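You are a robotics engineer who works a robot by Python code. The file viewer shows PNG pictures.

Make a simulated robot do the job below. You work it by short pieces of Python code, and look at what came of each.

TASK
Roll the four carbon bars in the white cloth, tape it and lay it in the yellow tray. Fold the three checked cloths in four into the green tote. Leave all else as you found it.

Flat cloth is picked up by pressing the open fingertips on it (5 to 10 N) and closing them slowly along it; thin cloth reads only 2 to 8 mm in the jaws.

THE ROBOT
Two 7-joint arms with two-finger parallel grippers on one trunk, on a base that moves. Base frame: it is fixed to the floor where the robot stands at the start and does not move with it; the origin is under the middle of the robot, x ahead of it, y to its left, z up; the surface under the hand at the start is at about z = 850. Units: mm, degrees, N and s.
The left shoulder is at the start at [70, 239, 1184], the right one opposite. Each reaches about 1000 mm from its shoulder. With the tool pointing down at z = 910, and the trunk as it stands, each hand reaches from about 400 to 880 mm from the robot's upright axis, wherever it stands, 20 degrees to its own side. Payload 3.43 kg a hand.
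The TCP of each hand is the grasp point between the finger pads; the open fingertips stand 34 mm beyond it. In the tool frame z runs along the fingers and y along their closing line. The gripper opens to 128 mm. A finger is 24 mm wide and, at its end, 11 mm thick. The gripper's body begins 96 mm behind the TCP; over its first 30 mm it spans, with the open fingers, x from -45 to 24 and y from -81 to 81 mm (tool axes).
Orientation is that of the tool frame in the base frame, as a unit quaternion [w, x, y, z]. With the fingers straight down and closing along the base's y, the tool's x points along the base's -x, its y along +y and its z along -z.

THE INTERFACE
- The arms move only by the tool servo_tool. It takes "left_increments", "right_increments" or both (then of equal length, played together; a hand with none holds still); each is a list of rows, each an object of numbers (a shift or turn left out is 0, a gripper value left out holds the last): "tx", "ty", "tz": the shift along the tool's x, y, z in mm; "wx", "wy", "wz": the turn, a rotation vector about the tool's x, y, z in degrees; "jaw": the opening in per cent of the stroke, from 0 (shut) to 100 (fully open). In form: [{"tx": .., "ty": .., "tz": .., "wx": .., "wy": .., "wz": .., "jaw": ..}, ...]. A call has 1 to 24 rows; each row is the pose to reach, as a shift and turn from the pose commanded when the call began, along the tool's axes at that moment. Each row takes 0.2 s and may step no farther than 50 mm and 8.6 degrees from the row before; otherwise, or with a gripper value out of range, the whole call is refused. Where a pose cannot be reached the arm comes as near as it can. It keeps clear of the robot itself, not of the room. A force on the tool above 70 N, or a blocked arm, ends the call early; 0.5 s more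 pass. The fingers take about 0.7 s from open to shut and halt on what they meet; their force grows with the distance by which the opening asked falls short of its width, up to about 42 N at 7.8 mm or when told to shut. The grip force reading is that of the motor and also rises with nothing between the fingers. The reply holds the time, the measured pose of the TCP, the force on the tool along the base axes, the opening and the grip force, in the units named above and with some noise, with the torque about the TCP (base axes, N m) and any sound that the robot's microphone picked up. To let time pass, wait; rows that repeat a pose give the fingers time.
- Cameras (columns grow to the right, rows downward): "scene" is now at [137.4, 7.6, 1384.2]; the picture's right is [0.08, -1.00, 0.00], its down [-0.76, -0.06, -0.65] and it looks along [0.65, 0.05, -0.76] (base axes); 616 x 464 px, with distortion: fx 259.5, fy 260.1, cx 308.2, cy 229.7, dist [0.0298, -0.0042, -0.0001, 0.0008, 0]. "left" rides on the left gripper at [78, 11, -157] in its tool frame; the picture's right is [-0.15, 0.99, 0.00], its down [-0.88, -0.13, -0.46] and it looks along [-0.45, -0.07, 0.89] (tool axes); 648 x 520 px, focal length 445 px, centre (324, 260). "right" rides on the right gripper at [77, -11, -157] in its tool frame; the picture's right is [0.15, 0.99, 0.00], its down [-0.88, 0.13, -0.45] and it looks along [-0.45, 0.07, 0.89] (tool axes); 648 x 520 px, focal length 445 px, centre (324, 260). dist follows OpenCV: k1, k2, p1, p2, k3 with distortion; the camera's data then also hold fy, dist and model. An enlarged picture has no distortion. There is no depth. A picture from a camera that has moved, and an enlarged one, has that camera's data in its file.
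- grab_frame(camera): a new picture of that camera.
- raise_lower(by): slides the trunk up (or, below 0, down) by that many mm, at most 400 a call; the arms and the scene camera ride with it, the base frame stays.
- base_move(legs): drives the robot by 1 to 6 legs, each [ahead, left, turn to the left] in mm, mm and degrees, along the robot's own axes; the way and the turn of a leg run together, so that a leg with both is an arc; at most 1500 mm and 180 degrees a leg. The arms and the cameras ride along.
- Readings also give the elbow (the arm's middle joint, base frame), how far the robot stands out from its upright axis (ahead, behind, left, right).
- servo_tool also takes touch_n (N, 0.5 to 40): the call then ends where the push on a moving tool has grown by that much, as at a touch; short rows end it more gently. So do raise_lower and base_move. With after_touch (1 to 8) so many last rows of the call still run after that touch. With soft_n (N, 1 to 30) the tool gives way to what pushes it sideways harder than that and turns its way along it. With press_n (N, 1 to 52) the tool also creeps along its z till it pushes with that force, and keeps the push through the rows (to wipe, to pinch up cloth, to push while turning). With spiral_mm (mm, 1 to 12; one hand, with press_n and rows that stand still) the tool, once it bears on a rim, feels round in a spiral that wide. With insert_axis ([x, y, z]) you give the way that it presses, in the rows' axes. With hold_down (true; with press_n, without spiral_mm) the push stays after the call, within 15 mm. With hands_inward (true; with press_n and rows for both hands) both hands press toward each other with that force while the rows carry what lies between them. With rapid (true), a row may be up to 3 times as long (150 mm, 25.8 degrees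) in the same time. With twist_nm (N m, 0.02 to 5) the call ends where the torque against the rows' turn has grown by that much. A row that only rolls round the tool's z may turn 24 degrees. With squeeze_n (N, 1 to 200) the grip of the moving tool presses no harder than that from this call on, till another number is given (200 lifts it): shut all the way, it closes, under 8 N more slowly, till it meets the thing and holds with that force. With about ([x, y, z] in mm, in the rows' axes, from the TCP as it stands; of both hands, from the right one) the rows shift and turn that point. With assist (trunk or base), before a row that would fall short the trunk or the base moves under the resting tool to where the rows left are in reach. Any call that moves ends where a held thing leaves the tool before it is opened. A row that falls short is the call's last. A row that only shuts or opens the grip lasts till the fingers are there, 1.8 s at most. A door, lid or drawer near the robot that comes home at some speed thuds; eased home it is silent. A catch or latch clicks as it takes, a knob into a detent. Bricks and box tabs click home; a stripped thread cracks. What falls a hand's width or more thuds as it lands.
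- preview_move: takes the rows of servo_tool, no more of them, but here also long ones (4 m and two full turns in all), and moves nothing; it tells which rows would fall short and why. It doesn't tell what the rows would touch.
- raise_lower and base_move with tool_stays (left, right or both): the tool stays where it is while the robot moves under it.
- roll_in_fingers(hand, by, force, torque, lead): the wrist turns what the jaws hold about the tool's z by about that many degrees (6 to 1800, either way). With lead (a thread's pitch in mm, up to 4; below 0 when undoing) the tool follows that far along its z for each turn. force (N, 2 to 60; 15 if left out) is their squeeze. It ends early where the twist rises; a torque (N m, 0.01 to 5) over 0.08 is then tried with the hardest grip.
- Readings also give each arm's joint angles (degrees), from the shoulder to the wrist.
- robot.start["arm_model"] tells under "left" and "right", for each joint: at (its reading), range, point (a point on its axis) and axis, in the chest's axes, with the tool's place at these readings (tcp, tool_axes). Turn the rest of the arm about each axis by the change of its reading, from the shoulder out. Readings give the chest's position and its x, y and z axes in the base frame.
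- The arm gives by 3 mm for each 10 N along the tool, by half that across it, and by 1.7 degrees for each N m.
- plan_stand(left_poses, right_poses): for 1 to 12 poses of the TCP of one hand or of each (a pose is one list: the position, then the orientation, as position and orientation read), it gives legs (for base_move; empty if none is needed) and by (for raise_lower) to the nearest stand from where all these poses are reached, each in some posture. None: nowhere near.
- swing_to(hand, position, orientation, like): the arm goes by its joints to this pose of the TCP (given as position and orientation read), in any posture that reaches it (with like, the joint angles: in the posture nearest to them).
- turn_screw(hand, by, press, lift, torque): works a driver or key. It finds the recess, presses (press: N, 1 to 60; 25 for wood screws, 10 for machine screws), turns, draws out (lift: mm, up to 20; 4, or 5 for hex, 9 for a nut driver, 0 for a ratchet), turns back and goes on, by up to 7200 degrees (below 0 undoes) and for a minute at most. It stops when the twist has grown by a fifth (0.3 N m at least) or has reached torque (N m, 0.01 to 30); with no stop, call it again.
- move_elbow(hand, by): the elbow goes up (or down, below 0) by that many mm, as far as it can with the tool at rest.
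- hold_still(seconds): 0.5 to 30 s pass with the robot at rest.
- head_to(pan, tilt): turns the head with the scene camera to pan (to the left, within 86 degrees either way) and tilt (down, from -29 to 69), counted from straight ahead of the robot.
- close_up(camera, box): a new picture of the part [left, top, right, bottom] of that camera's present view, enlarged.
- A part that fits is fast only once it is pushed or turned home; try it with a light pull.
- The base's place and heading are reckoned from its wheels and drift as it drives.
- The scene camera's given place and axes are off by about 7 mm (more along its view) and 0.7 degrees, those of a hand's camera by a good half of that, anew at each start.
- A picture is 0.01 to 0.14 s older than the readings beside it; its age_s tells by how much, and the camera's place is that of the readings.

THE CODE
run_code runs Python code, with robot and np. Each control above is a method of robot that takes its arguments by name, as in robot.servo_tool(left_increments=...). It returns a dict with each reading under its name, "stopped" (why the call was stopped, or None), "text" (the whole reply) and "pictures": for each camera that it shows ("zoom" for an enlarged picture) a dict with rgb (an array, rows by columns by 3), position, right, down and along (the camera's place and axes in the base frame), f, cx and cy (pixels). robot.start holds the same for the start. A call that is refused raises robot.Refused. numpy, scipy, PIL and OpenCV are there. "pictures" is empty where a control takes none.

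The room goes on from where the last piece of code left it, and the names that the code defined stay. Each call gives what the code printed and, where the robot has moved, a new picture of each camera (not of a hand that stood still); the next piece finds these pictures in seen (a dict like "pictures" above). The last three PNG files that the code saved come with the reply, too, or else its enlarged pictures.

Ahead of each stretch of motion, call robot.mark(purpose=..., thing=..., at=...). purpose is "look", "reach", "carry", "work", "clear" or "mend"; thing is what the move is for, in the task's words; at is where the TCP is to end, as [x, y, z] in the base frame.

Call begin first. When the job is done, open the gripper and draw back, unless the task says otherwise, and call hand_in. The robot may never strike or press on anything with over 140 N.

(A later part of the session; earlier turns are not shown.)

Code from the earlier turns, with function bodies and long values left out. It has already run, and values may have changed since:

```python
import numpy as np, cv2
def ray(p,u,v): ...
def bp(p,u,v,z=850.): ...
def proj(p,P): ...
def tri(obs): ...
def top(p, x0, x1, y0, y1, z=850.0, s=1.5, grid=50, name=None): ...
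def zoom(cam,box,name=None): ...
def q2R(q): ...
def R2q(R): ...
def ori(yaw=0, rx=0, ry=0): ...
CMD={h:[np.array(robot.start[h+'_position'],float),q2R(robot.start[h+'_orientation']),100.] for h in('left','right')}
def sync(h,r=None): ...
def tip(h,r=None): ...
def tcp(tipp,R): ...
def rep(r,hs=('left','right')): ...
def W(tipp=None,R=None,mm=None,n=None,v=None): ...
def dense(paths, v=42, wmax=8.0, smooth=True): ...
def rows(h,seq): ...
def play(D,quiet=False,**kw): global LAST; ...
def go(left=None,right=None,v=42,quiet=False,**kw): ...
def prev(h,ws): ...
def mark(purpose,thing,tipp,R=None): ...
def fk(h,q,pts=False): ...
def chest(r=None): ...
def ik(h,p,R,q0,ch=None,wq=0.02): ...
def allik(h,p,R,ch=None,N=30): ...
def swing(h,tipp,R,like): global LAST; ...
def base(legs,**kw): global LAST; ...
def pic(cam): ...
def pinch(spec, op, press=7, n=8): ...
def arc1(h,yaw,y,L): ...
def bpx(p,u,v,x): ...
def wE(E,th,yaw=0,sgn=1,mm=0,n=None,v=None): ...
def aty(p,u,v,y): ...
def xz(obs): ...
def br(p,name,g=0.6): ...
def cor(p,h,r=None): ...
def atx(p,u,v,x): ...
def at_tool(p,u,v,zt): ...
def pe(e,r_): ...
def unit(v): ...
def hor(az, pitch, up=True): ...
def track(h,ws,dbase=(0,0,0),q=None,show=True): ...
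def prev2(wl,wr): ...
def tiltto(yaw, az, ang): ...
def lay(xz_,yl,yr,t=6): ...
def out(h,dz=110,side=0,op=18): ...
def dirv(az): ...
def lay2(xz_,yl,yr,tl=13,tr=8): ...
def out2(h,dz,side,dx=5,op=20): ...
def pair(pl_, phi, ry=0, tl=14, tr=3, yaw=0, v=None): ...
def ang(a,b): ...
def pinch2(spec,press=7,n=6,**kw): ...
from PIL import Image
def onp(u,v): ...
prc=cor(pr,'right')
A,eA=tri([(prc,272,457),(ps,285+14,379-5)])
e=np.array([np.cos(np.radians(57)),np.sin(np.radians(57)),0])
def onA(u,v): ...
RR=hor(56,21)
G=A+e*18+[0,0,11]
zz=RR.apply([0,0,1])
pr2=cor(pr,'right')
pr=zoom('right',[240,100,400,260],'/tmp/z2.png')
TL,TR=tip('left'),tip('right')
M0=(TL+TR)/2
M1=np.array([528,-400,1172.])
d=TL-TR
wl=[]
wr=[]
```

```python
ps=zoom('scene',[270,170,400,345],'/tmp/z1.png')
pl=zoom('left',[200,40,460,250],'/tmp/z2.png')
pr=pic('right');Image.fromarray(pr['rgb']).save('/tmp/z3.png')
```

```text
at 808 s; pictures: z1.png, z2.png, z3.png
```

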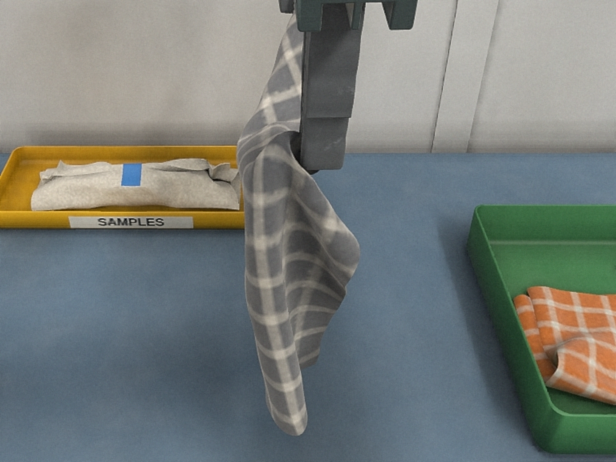

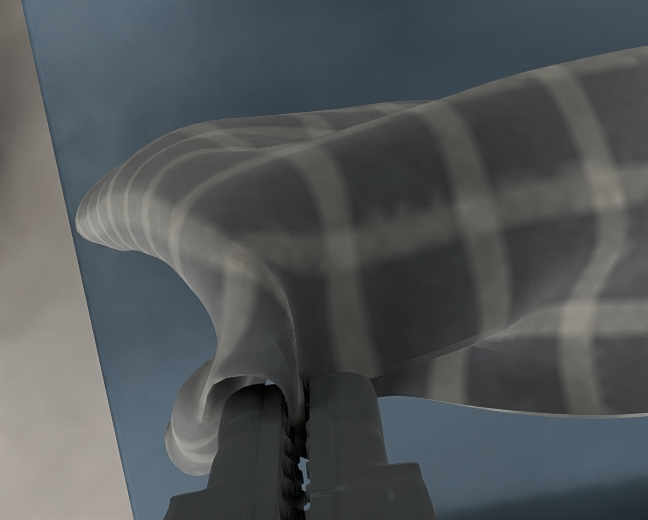

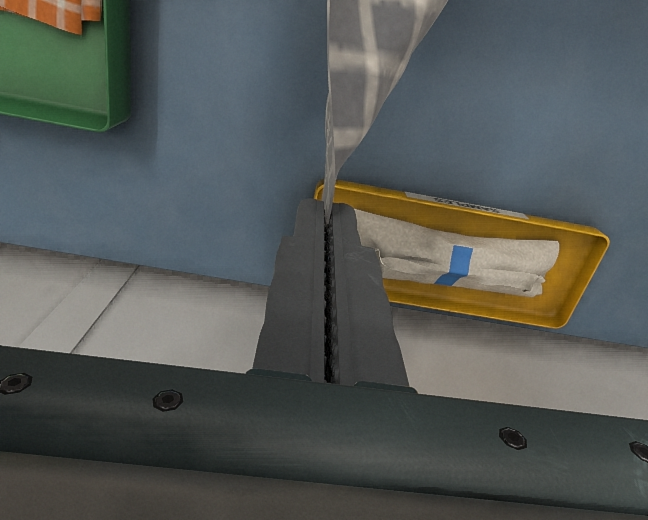

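```python
RLs=ori(-95,-32,-8)
wl=[W([414,-400,1172],RLs,n=5)];wr=[W([648,-400,1172],hor(180,93),n=5)]
if prev2(wl,wr):
    mark('work','spread the grey cloth',wl[-1]['p'],RLs)
    r=go(left=wl,right=wr)
```

```text
every row is in reach
t 809.5 stopped None
  left tip [ 413.8 -398.9 1172.1] err [-0.1  1.1  0.1] 0.1 F [-1.2, 1.6, 0.6] open 3.0 grip 14.3 J [113, 30, -82, 119, 107, -65, 0]
  right tip [ 647.2 -399.3 1172.1] err [-0.6  0.8  0.1] 0.3 F [-0.1, -0.4, 0.5] open 1.9 grip 13.4 J [114, 10, -95, 59, -71, 100, -131]
at 810 s; pictures: scene, right, left
```

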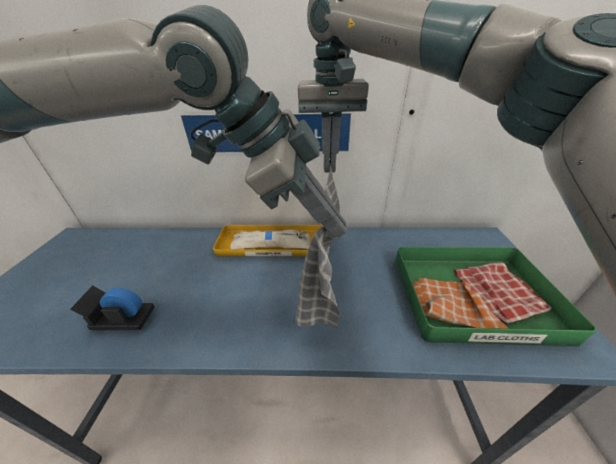

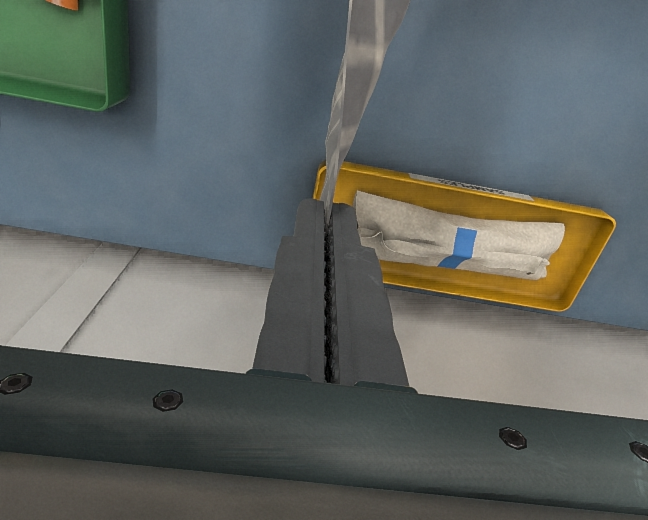

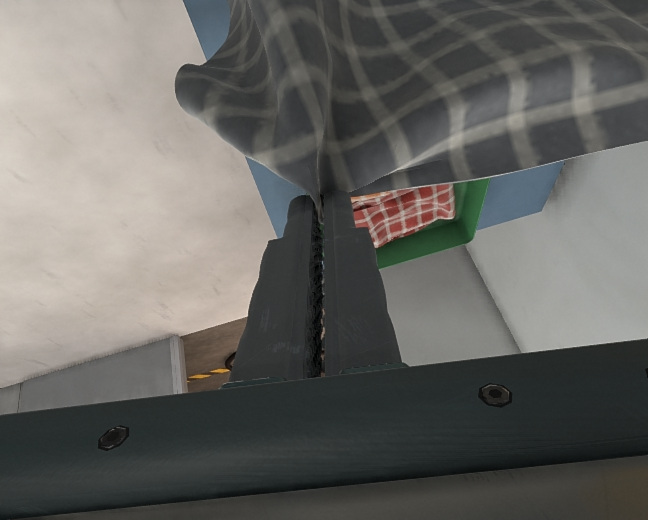

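```python
ps=zoom('scene',[270,170,400,345],'/tmp/z1.png')
pl=pic('left');Image.fromarray(pl['rgb']).save('/tmp/z2.png')
pr=pic('right');Image.fromarray(pr['rgb']).save('/tmp/z3.png')
```

```text
at 811 s; pictures: z1.png, z2.png, z3.png
```

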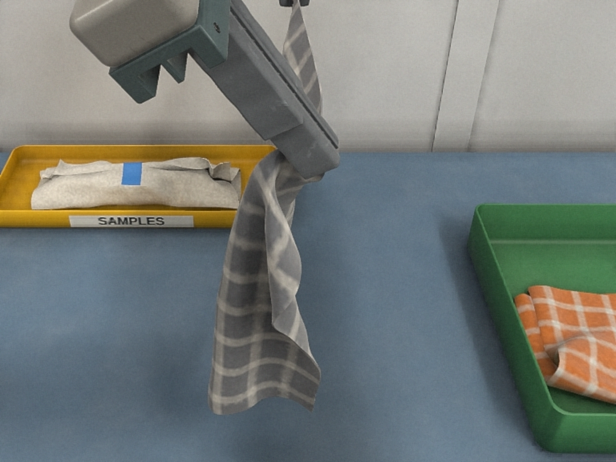

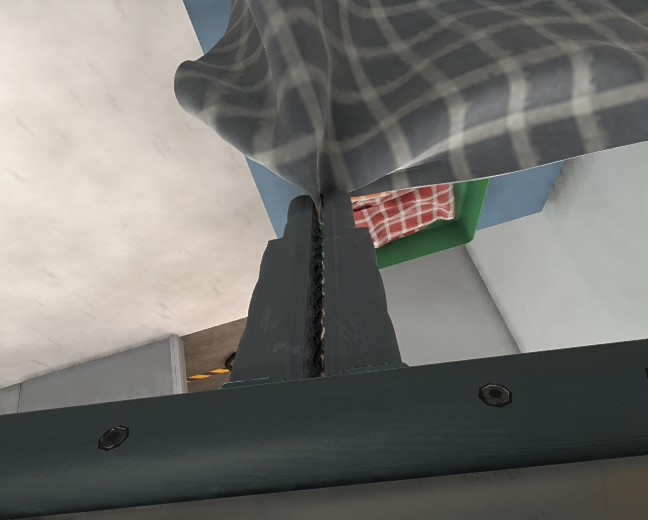

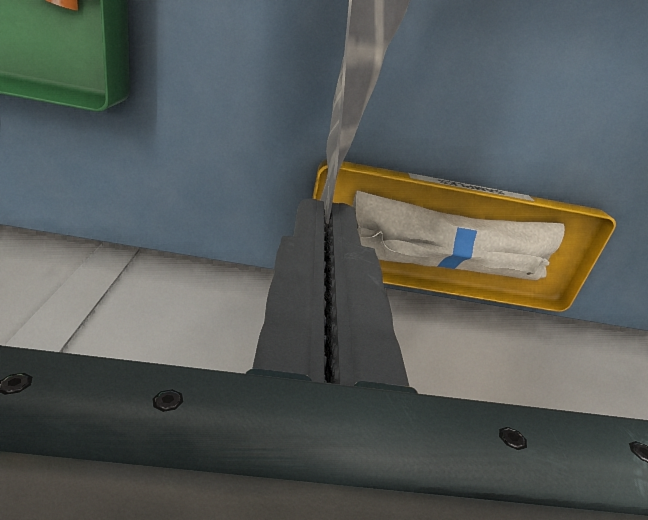

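```python
pts=[(-455,1135,0),(-464,1108,0),(-458,1086,2),(-410,1042,14),(-322,992,20),(-215,948,20)]
wl=[W([413+dx,y,z],ori(-95,rx,-8),v=26) for (y,z,dx),rx in zip(pts,[-36,-38,-38,-34,-26,-16])]
wr=[W([648+dx,y,z],hor(180,p_),v=26) for (y,z,dx),p_ in zip(pts,[94,95,96,97,98,99])]
if prev2(wl,wr):
    mark('work','lay out the grey cloth',wl[-1]['p'],wl[-1]['R'])
    r=go(left=wl,right=wr)
ps=zoom('scene',[170,210,400,370],'/tmp/z1.png')
```

```text
every row is in reach
t 817.3 stopped None
  left tip [ 433.1 -213.8  948.4] err [0.2 0.9 0.4] 0.5 F [-1.0, 1.4, 0.1] open 3.0 grip 14.1 J [102, 47, -102, 130, 87, -66, -10]
  right tip [ 666.3 -215.2  946.8] err [-1.6 -0.2 -1.2] 0.5 F [-0.1, -0.4, 0.4] open 1.9 grip 13.1 J [97, -9, -102, 52, -84, 80, -120]
at 817 s; pictures: scene, right, left, z1.png
```

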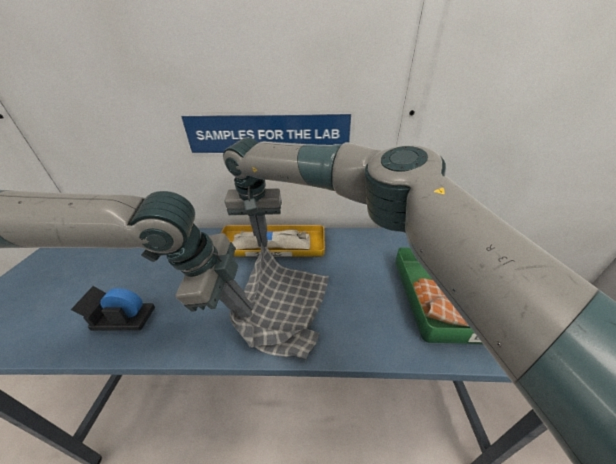

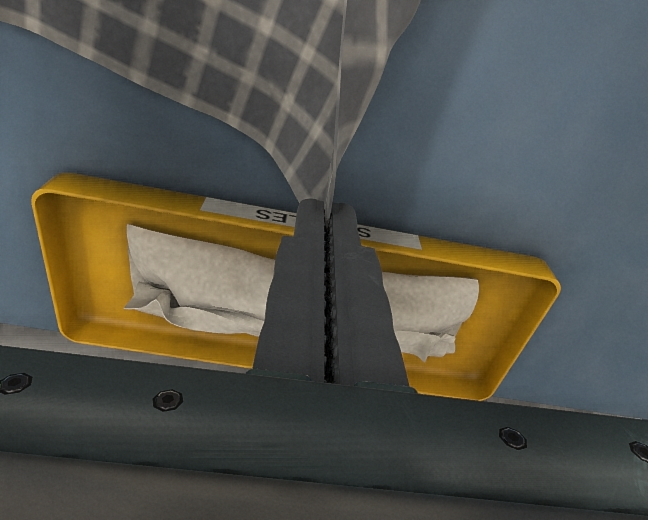

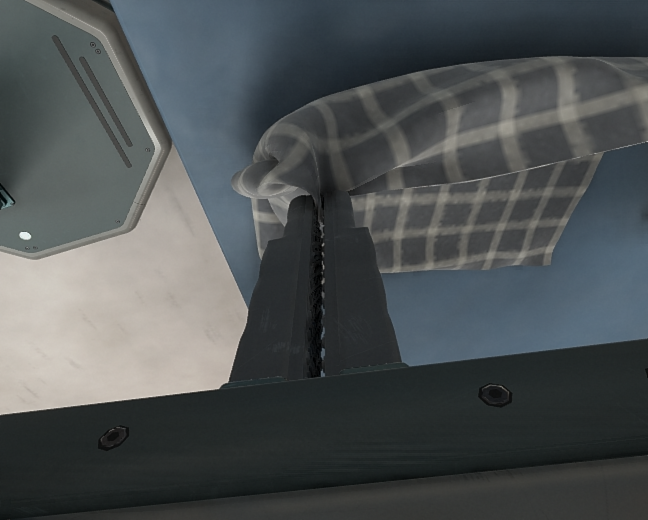

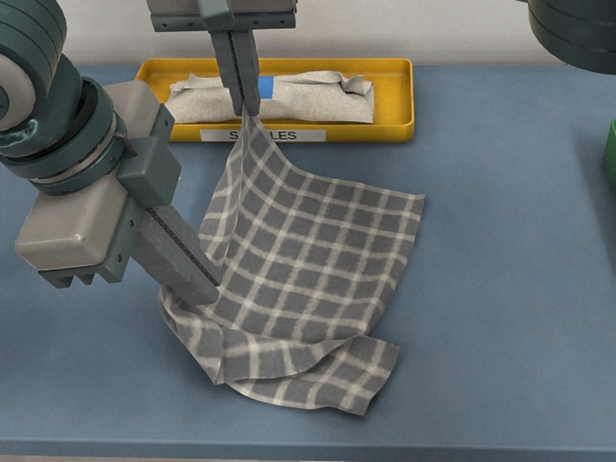

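```python
ps=zoom('scene',[220,290,340,372],'/tmp/z1.png')
p0=zoom('scene',[200,230,360,372])
top(p0,360,700,-440,-140,z=853,s=2.4,name='/tmp/z2.png')
pl=zoom('left',[200,90,420,290],'/tmp/z3.png')
```

```text
at 817 s; pictures: z1.png, z2.png, z3.png
```

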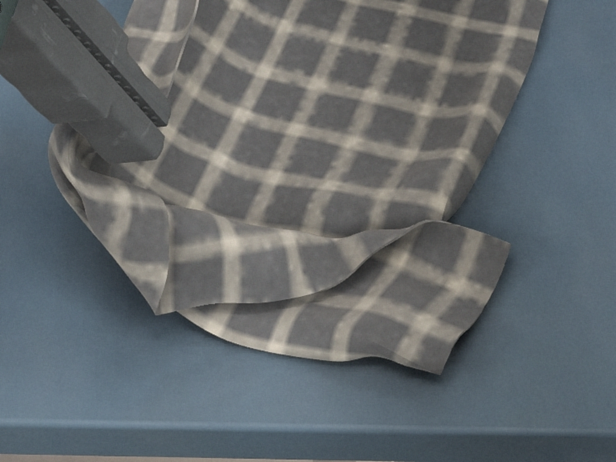

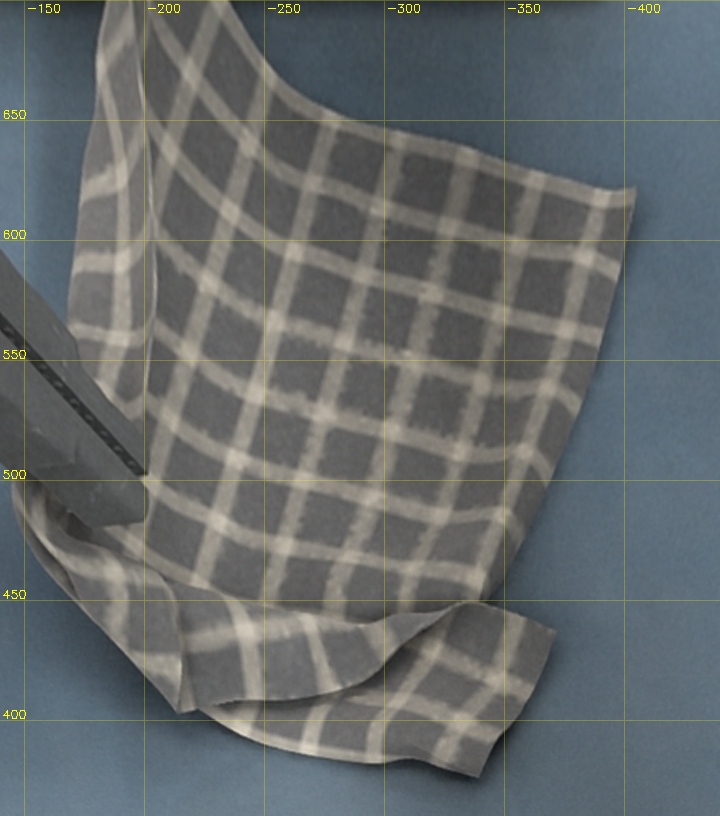

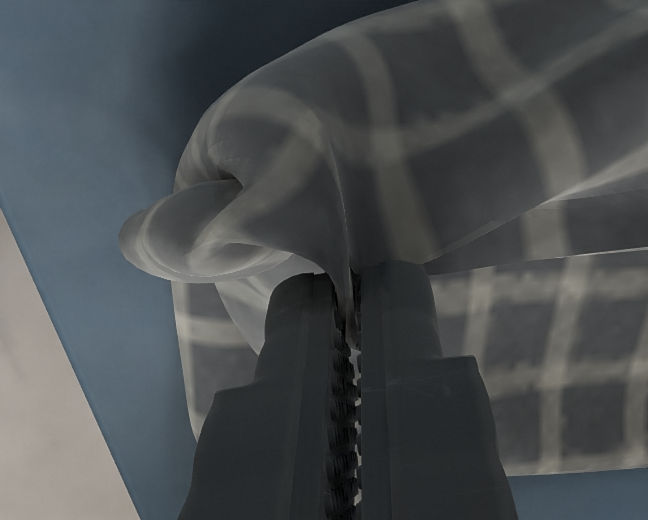

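```python
pts=[(-300,1020,16),(-385,1110,8),(-430,1178,2)]
wl=[W([413+dx,y,z],ori(-93,rx,-6),v=30) for (y,z,dx),rx in zip(pts,[-38,-60,-78])]
wr=[W([649+dx,y,z],hor(180,p_),v=30) for (y,z,dx),p_ in zip(pts,[98,96,95])]
if prev2(wl,wr):
    mark('mend','grey cloth, folded-in side',wl[-1]['p'],wl[-1]['R'])
    r=go(left=wl,right=wr)
```

```text
every row is in reach
t 821.2 stopped None
  left tip [ 414.9 -429.8 1177.1] err [-0.   0.2 -0.7] 0.4 F [-1.9, 3.3, 1.1] open 3.0 grip 14.7 J [90, 43, -82, 130, 91, -18, -4]
  right tip [ 651.3 -429.9 1177.9] err [ 0.4  0.2 -0.1] 0.5 F [-0.4, -0.3, 0.0] open 1.9 grip 12.7 J [115, 14, -95, 63, -73, 99, -131]
at 821 s; pictures: scene, right, left
```

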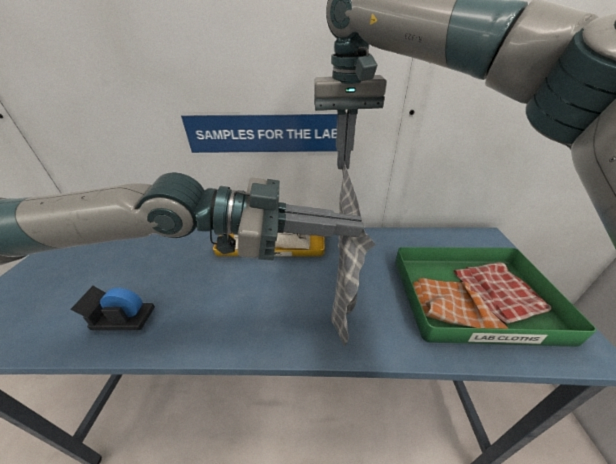

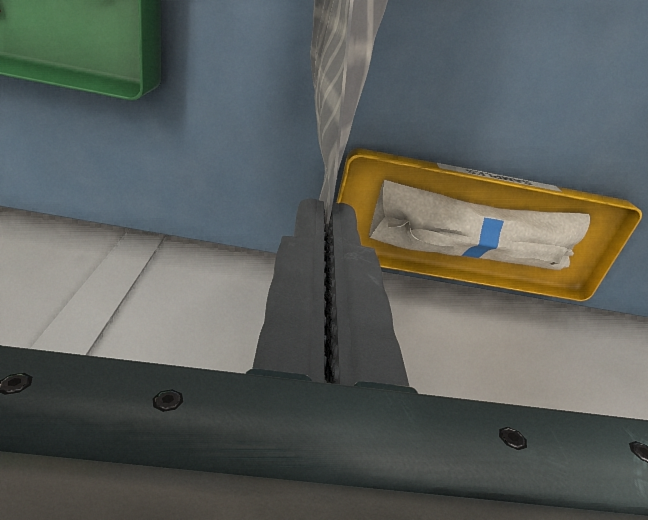

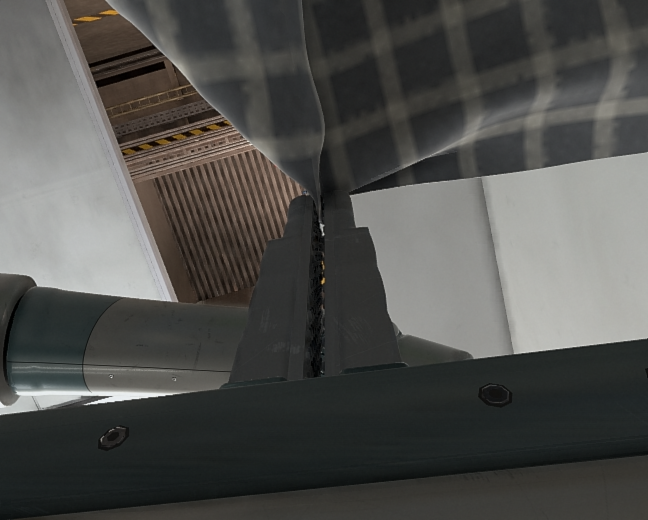

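```python
ps=zoom('scene',[270,170,420,345],'/tmp/z1.png')
pl=pic('left');Image.fromarray(pl['rgb']).save('/tmp/z2.png')
```

```text
at 823 s; pictures: z1.png, z2.png
```

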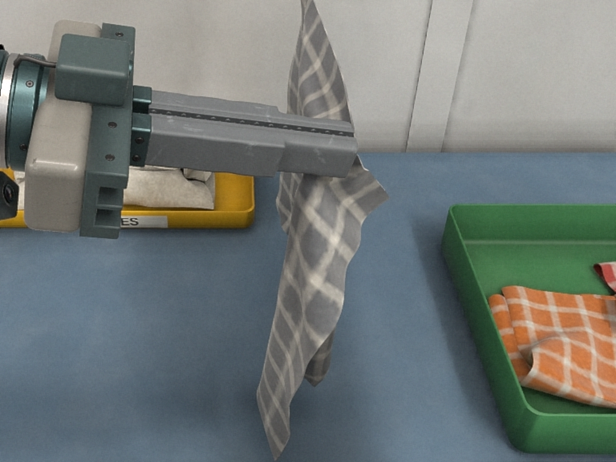

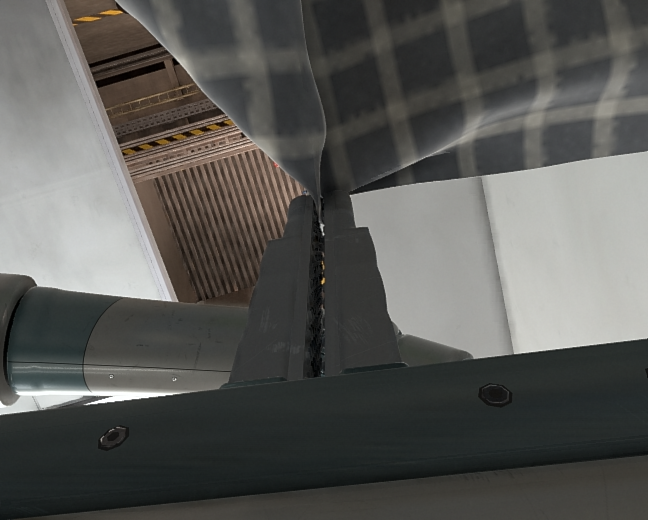

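```python
pts=[(-468,1135,20),(-478,1106,24),(-470,1084,28),(-420,1040,40),(-335,992,44),(-232,950,42)]
wl=[W([413+dx,y,z],ori(-93,rx,-6),v=26) for (y,z,dx),rx in zip(pts,[-78,-78,-77,-70,-58,-44])]
wr=[W([649+dx,y,z],hor(180,p_),v=26) for (y,z,dx),p_ in zip(pts,[96,97,98,99,100,101])]
if prev2(wl,wr):
    mark('work','lay out the grey cloth',wl[-1]['p'],wl[-1]['R'])
    r=go(left=wl,right=wr)
ps=zoom('scene',[170,210,400,375],'/tmp/z1.png')
top(ps,350,720,-470,-140,z=853,s=2.2,name='/tmp/z2.png');
```

```text
every row is in reach
t 829.7 stopped None
  left tip [ 455.1 -230.3  949.9] err [ 0.1  1.7 -0.1] 0.2 F [-1.4, 2.3, 0.8] open 3.0 grip 13.7 J [88, 59, -96, 124, 103, -43, -37]
  right tip [ 689.2 -230.8  948.6] err [-1.7  1.2 -1.4] 0.4 F [-0.1, -0.1, 0.0] open 1.9 grip 12.9 J [97, -8, -101, 50, -86, 79, -123]
at 830 s; pictures: scene, right, left, z1.png, z2.png
```

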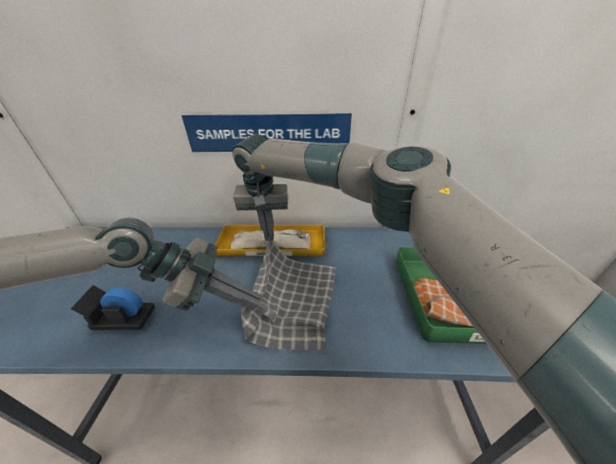

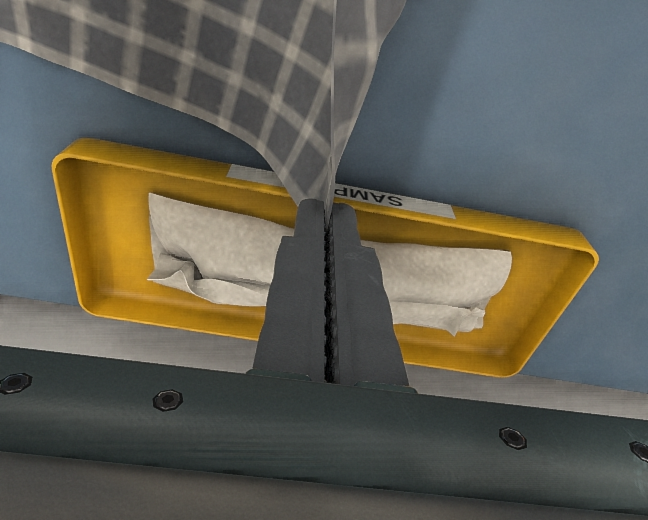

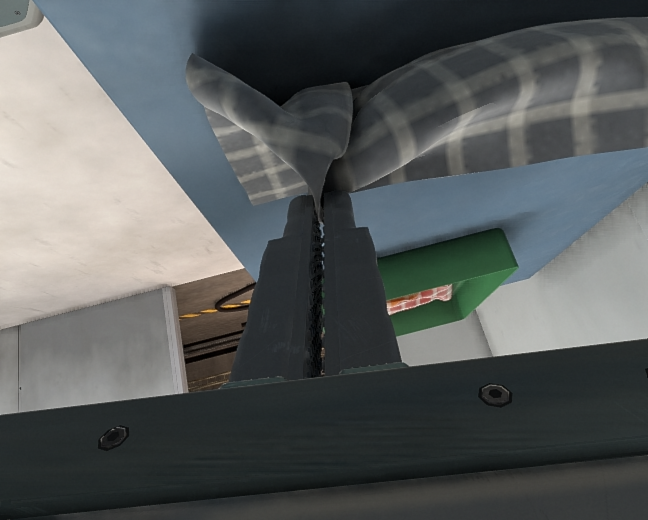

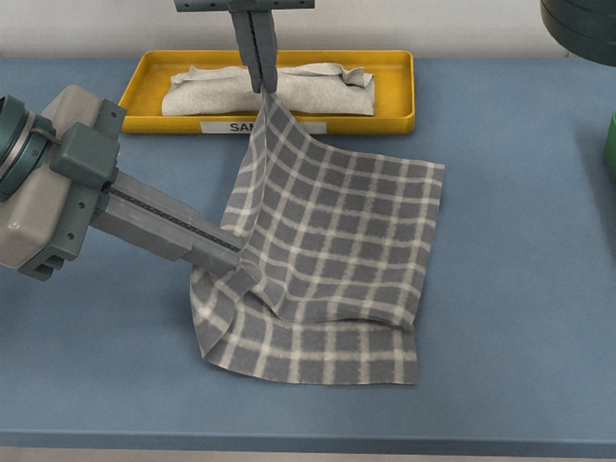

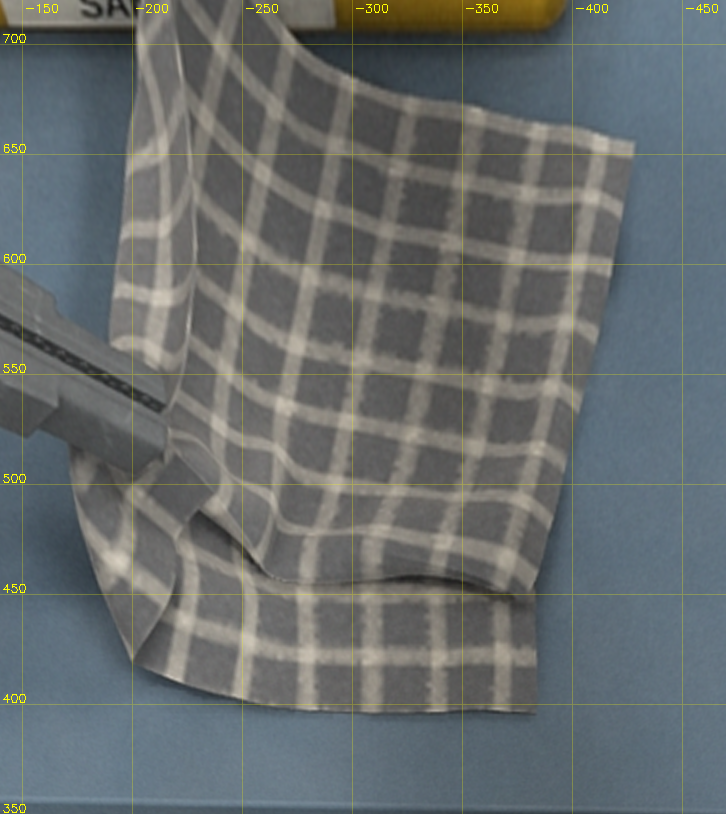

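```python
wl=[W([447,-268,948],ori(-96,-34,-6),v=24),W([433,-316,920],ori(-99,-22,-4),v=24),W([424,-347,887],ori(-101,-10,-2),v=22),W([421,-358,864],ori(-102,-2,0),v=14)]
wr=[W([680,-292,946],tiltto(-4,50,17),v=24),W([665,-341,917],tiltto(-8,68,28),v=24),W([655,-372,887],tiltto(-11,74,37),v=22),W([652,-384,869],tiltto(-12,76,40),v=14)]
print([round(np.linalg.norm(a['p']-b['p'])) for a,b in zip(wl,wr)])
if prev2(wl,wr):
    mark('work','fold the grey cloth in half',wl[-1]['p'],wl[-1]['R'])
    r=go(left=wl,right=wr)
ps=zoom('scene',[220,210,420,375],'/tmp/z1.png')
top(ps,350,720,-470,-170,z=855,s=2.2,name='/tmp/z2.png');
```

```text
[234, 233, 232, 233]
every row is in reach
t 833.1 stopped None
  left tip [ 421.2 -356.5  863.4] err [ 0.2  1.4 -0.6] 0.1 F [-0.5, 0.2, 0.5] open 3.0 grip 14.8 J [98, 15, -108, 113, 90, -71, -5]
  right tip [ 649.9 -385.4  868.5] err [-1.9 -1.4 -0.4] 0.4 F [0.7, -0.4, -0.5] open 1.9 grip 13.2 J [79, 34, -89, 85, -78, 49, -126]
at 833 s; pictures: scene, right, left, z1.png, z2.png
```

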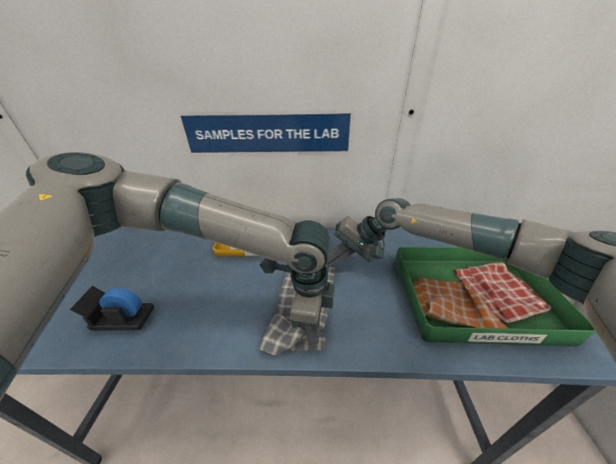

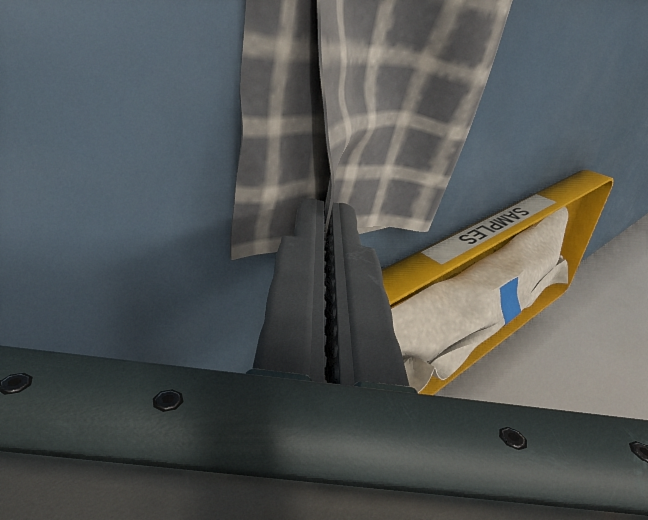

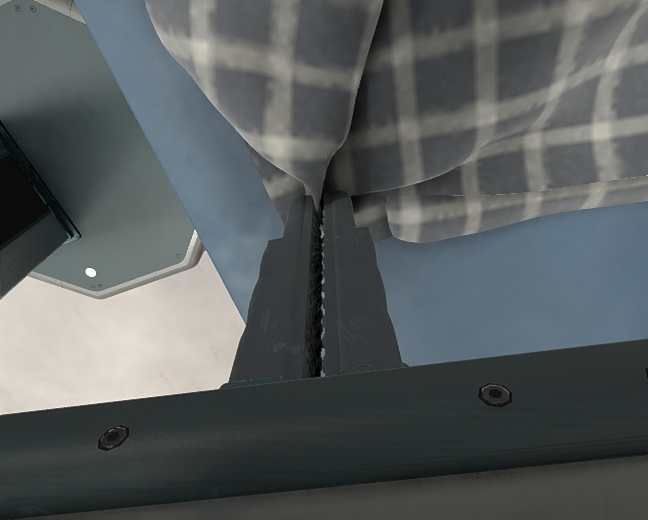

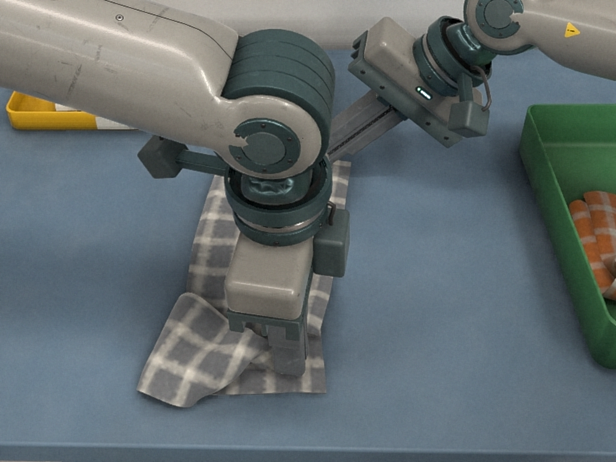

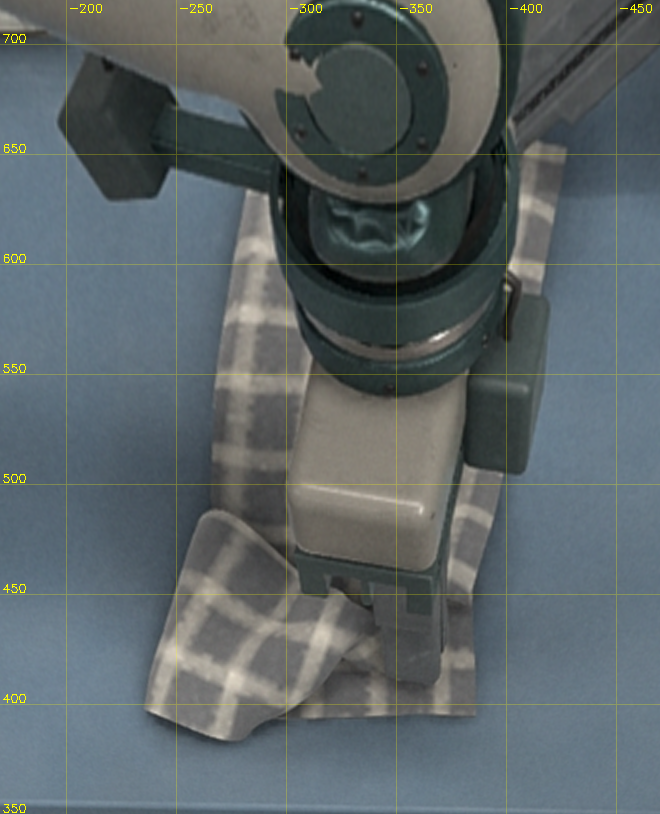

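```python
RRr=CMD['right'][1];zz=RRr.apply([0,0,1]);pr0=np.array([652,-384,869.])
RLf=ori(-102);ey=RLf.apply([0,1,0]);pl0=np.array([421,-358,854.5]);print(ey)
wl=[W(pl0,RLf,n=3),W(pl0-ey*14,RLf,31,n=5),W(pl0-ey*14+[0,0,25],RLf,34,n=2),W([440,-315,965],ori(-102,-18,0),50)]
wr=[W(pr0,RRr,20,n=3),W(pr0-zz*38,RRr,22,n=5),W(pr0-zz*60+[0,0,18],RRr,30,n=2),W([600,-440,965],tiltto(-50,80,18),44)]
if prev2(wl,wr):
    mark('clear','grey cloth',wl[-1]['p'],wl[-1]['R'])
    r=go(left=wl,right=wr)
ps=zoom('scene',[220,225,420,375],'/tmp/z1.png')
top(ps,350,720,-470,-170,z=855,s=2.2,name='/tmp/z2.png');
```

```text
[ 0.9781476  -0.20791169  0.        ]
every row is in reach
t 837.0 stopped None
  left tip [ 440.5 -313.5  964.7] err [ 0.4  1.5 -0.3] 0.2 F [-1.2, 1.5, 0.1] open 50.0 grip 0.0 J [101, 33, -99, 120, 98, -65, -17]
  right tip [ 598.8 -440.9  965.7] err [-0.9 -0.7  0.8] 0.7 F [0.2, -0.3, -0.5] open 45.1 grip 0.0 J [98, 33, -97, 92, -76, 71, -73]
at 837 s; pictures: scene, right, left, z1.png, z2.png
```

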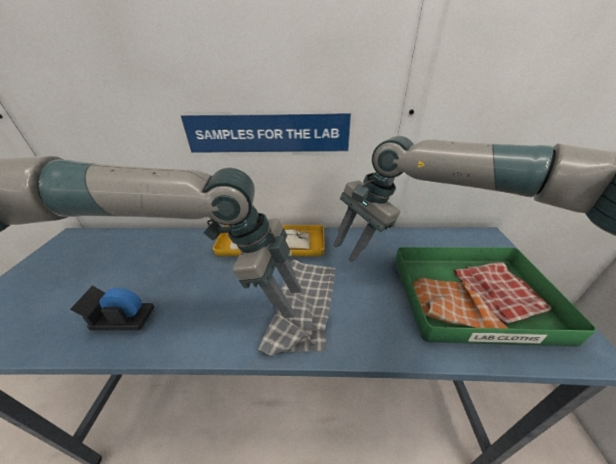

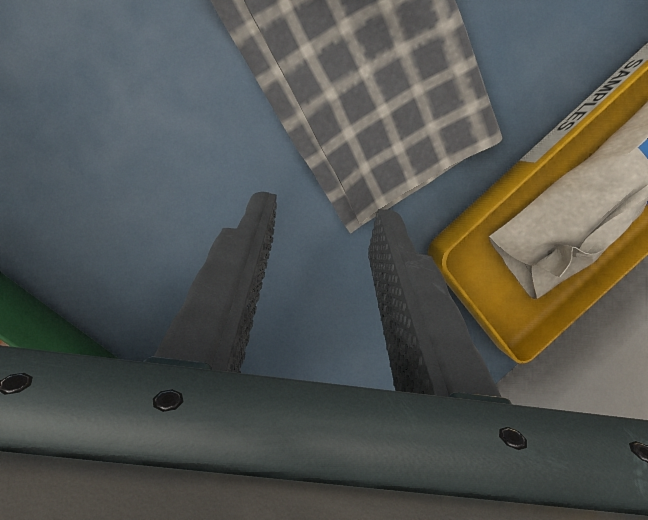

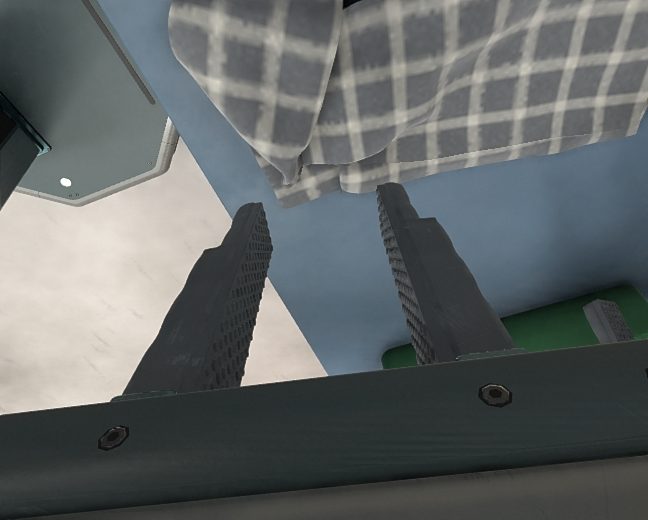

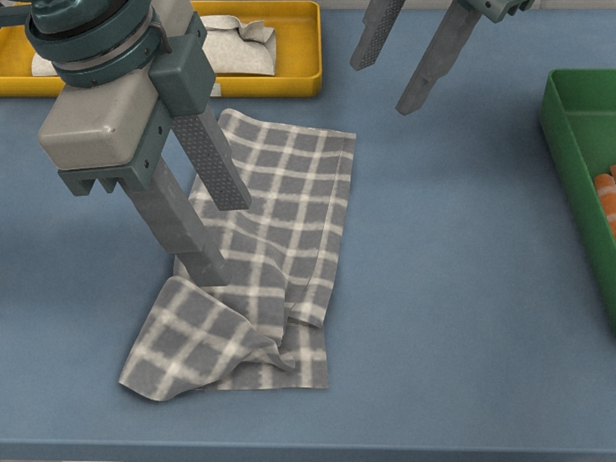

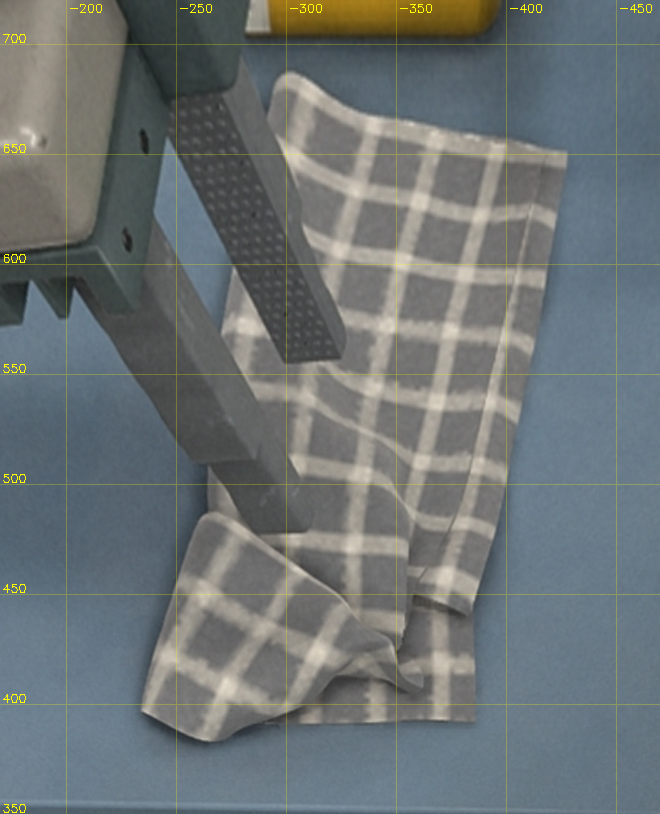

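```python
ps=zoom('scene',[250,295,340,365],'/tmp/z1.png')
pl=zoom('left',[160,0,460,225],'/tmp/z2.png')
plf=cor(pic('left'),'left')
top(plf,350,720,-470,-170,z=855,s=2.2,name='/tmp/z3.png');
```

```text
at 837 s; pictures: z1.png, z2.png, z3.png
```

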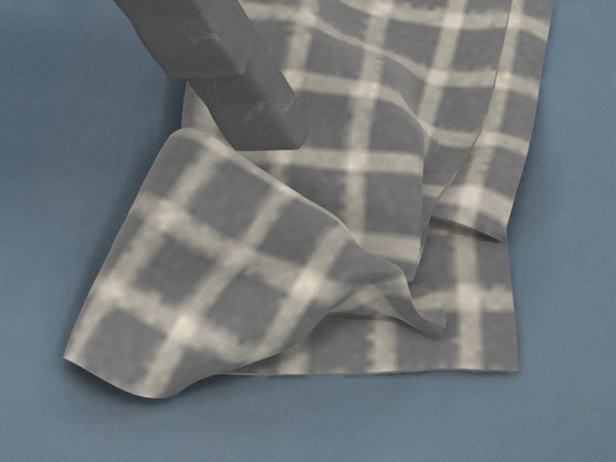

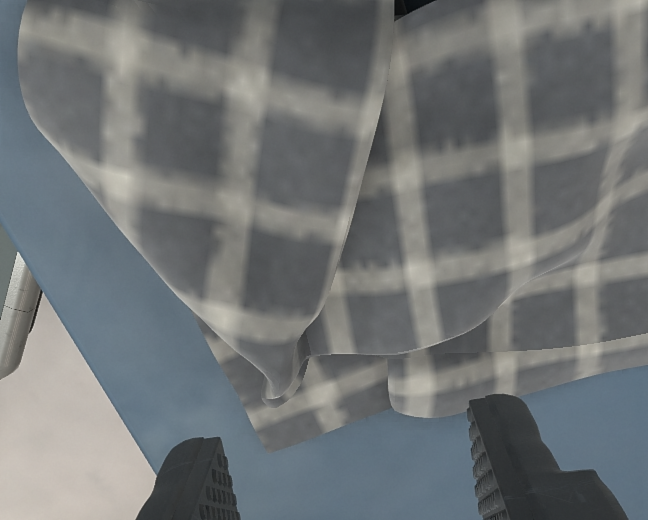

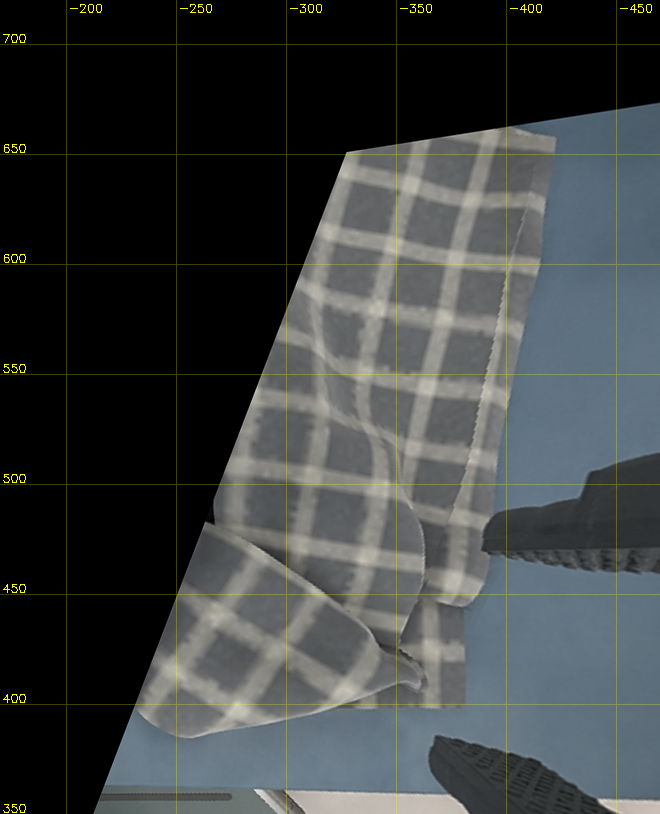

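```python
RLp=ori(2);RRp=ori(-102)
wl=[W([420,-338,905],ori(-8,0,0),54),W([415,-341,880],RLp,n=2),W([414,-341,855],RLp,v=12)]
wr=[W([590,-410,905],RRp,50),W([588,-396,880],RRp,n=2),W([588,-395,855],RRp,v=12)]
if prev2(wl+[W([374,-338,852],ori(-10))],wr+[None]):
    mark('mend','grey cloth, pleat at the near end',[374,-338,852],ori(-10))
    r=go(left=wl,right=wr)
pl=zoom('left',[160,40,480,280],'/tmp/z2.png')
ps=zoom('scene',[240,280,360,370],'/tmp/z1.png')
```

```text
every row is in reach
t 841.6 stopped None
  left tip [ 415.  -339.5  854.8] err [ 1.1  1.4 -0.2] 0.3 F [-0.3, 0.2, 0.8] open 52.9 grip 0.1 J [99, 15, -112, 115, 90, -69, 100]
  right tip [ 585.6 -396.1  855.1] err [-2.2 -0.9  0.1] 0.6 F [-0.5, 0.2, 0.0] open 53.6 grip 0.0 J [96, 16, -109, 85, -83, 73, -12]
at 842 s; pictures: scene, right, left, z2.png, z1.png
```

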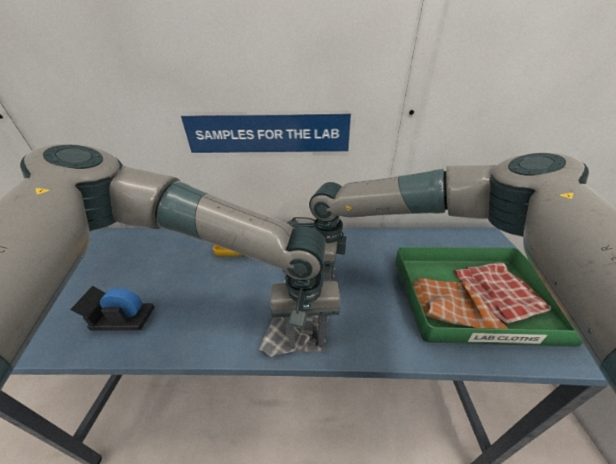

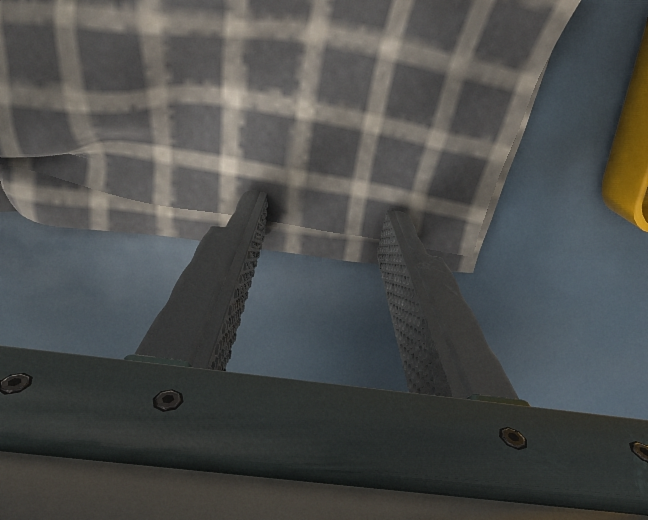

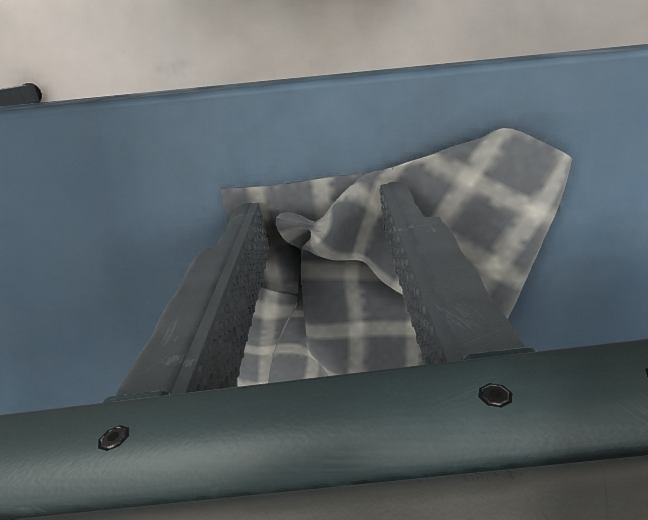

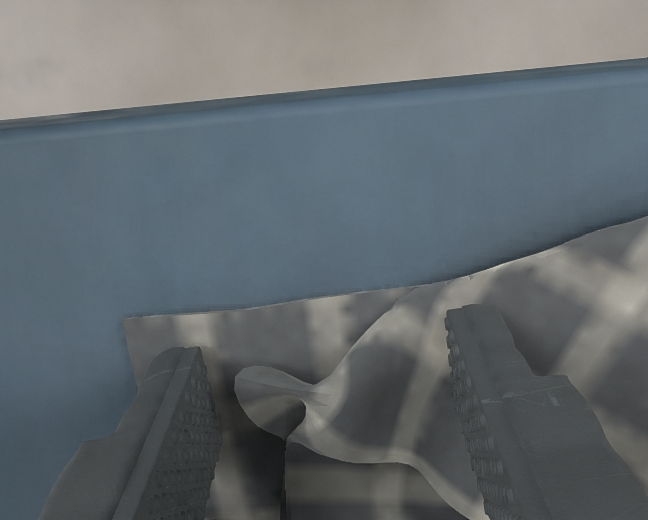

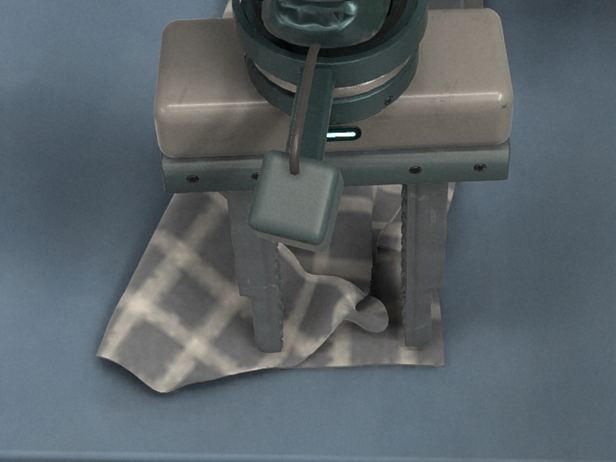

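```python
mark('mend','grey cloth, pleat at the near end',[375,-336,852],ori(-10))
pl0=tip('left');pr0=tip('right')
P={'left':[W(n=4),W([375,-335,855],ori(-10),n=8),W(n=1)],'right':[W(n=4),W(n=8),W(n=1)]}
r=play(dense(P),press_n=5)
for h in ('left','right'): sync(h,r)
pl=zoom('left',[160,80,600,400],'/tmp/z2.png')
ps=zoom('scene',[240,290,360,380],'/tmp/z1.png')
```

```text
t 844.4 stopped None
  left tip [ 376.6 -333.4  853. ] err [ 1.4  1.3 -2. ] 0.5 F [0.9, -0.5, 4.8] open 52.9 grip 0.1 J [99, 15, -112, 122, 87, -69, 96]
  right tip [ 585.5 -396.3  853.3] err [-2.4 -1.1 -1.7] 0.5 F [-1.2, -0.3, 4.4] open 50.3 grip 0.0 J [95, 16, -109, 85, -83, 73, -12]
at 845 s; pictures: scene, right, left, z2.png, z1.png
```

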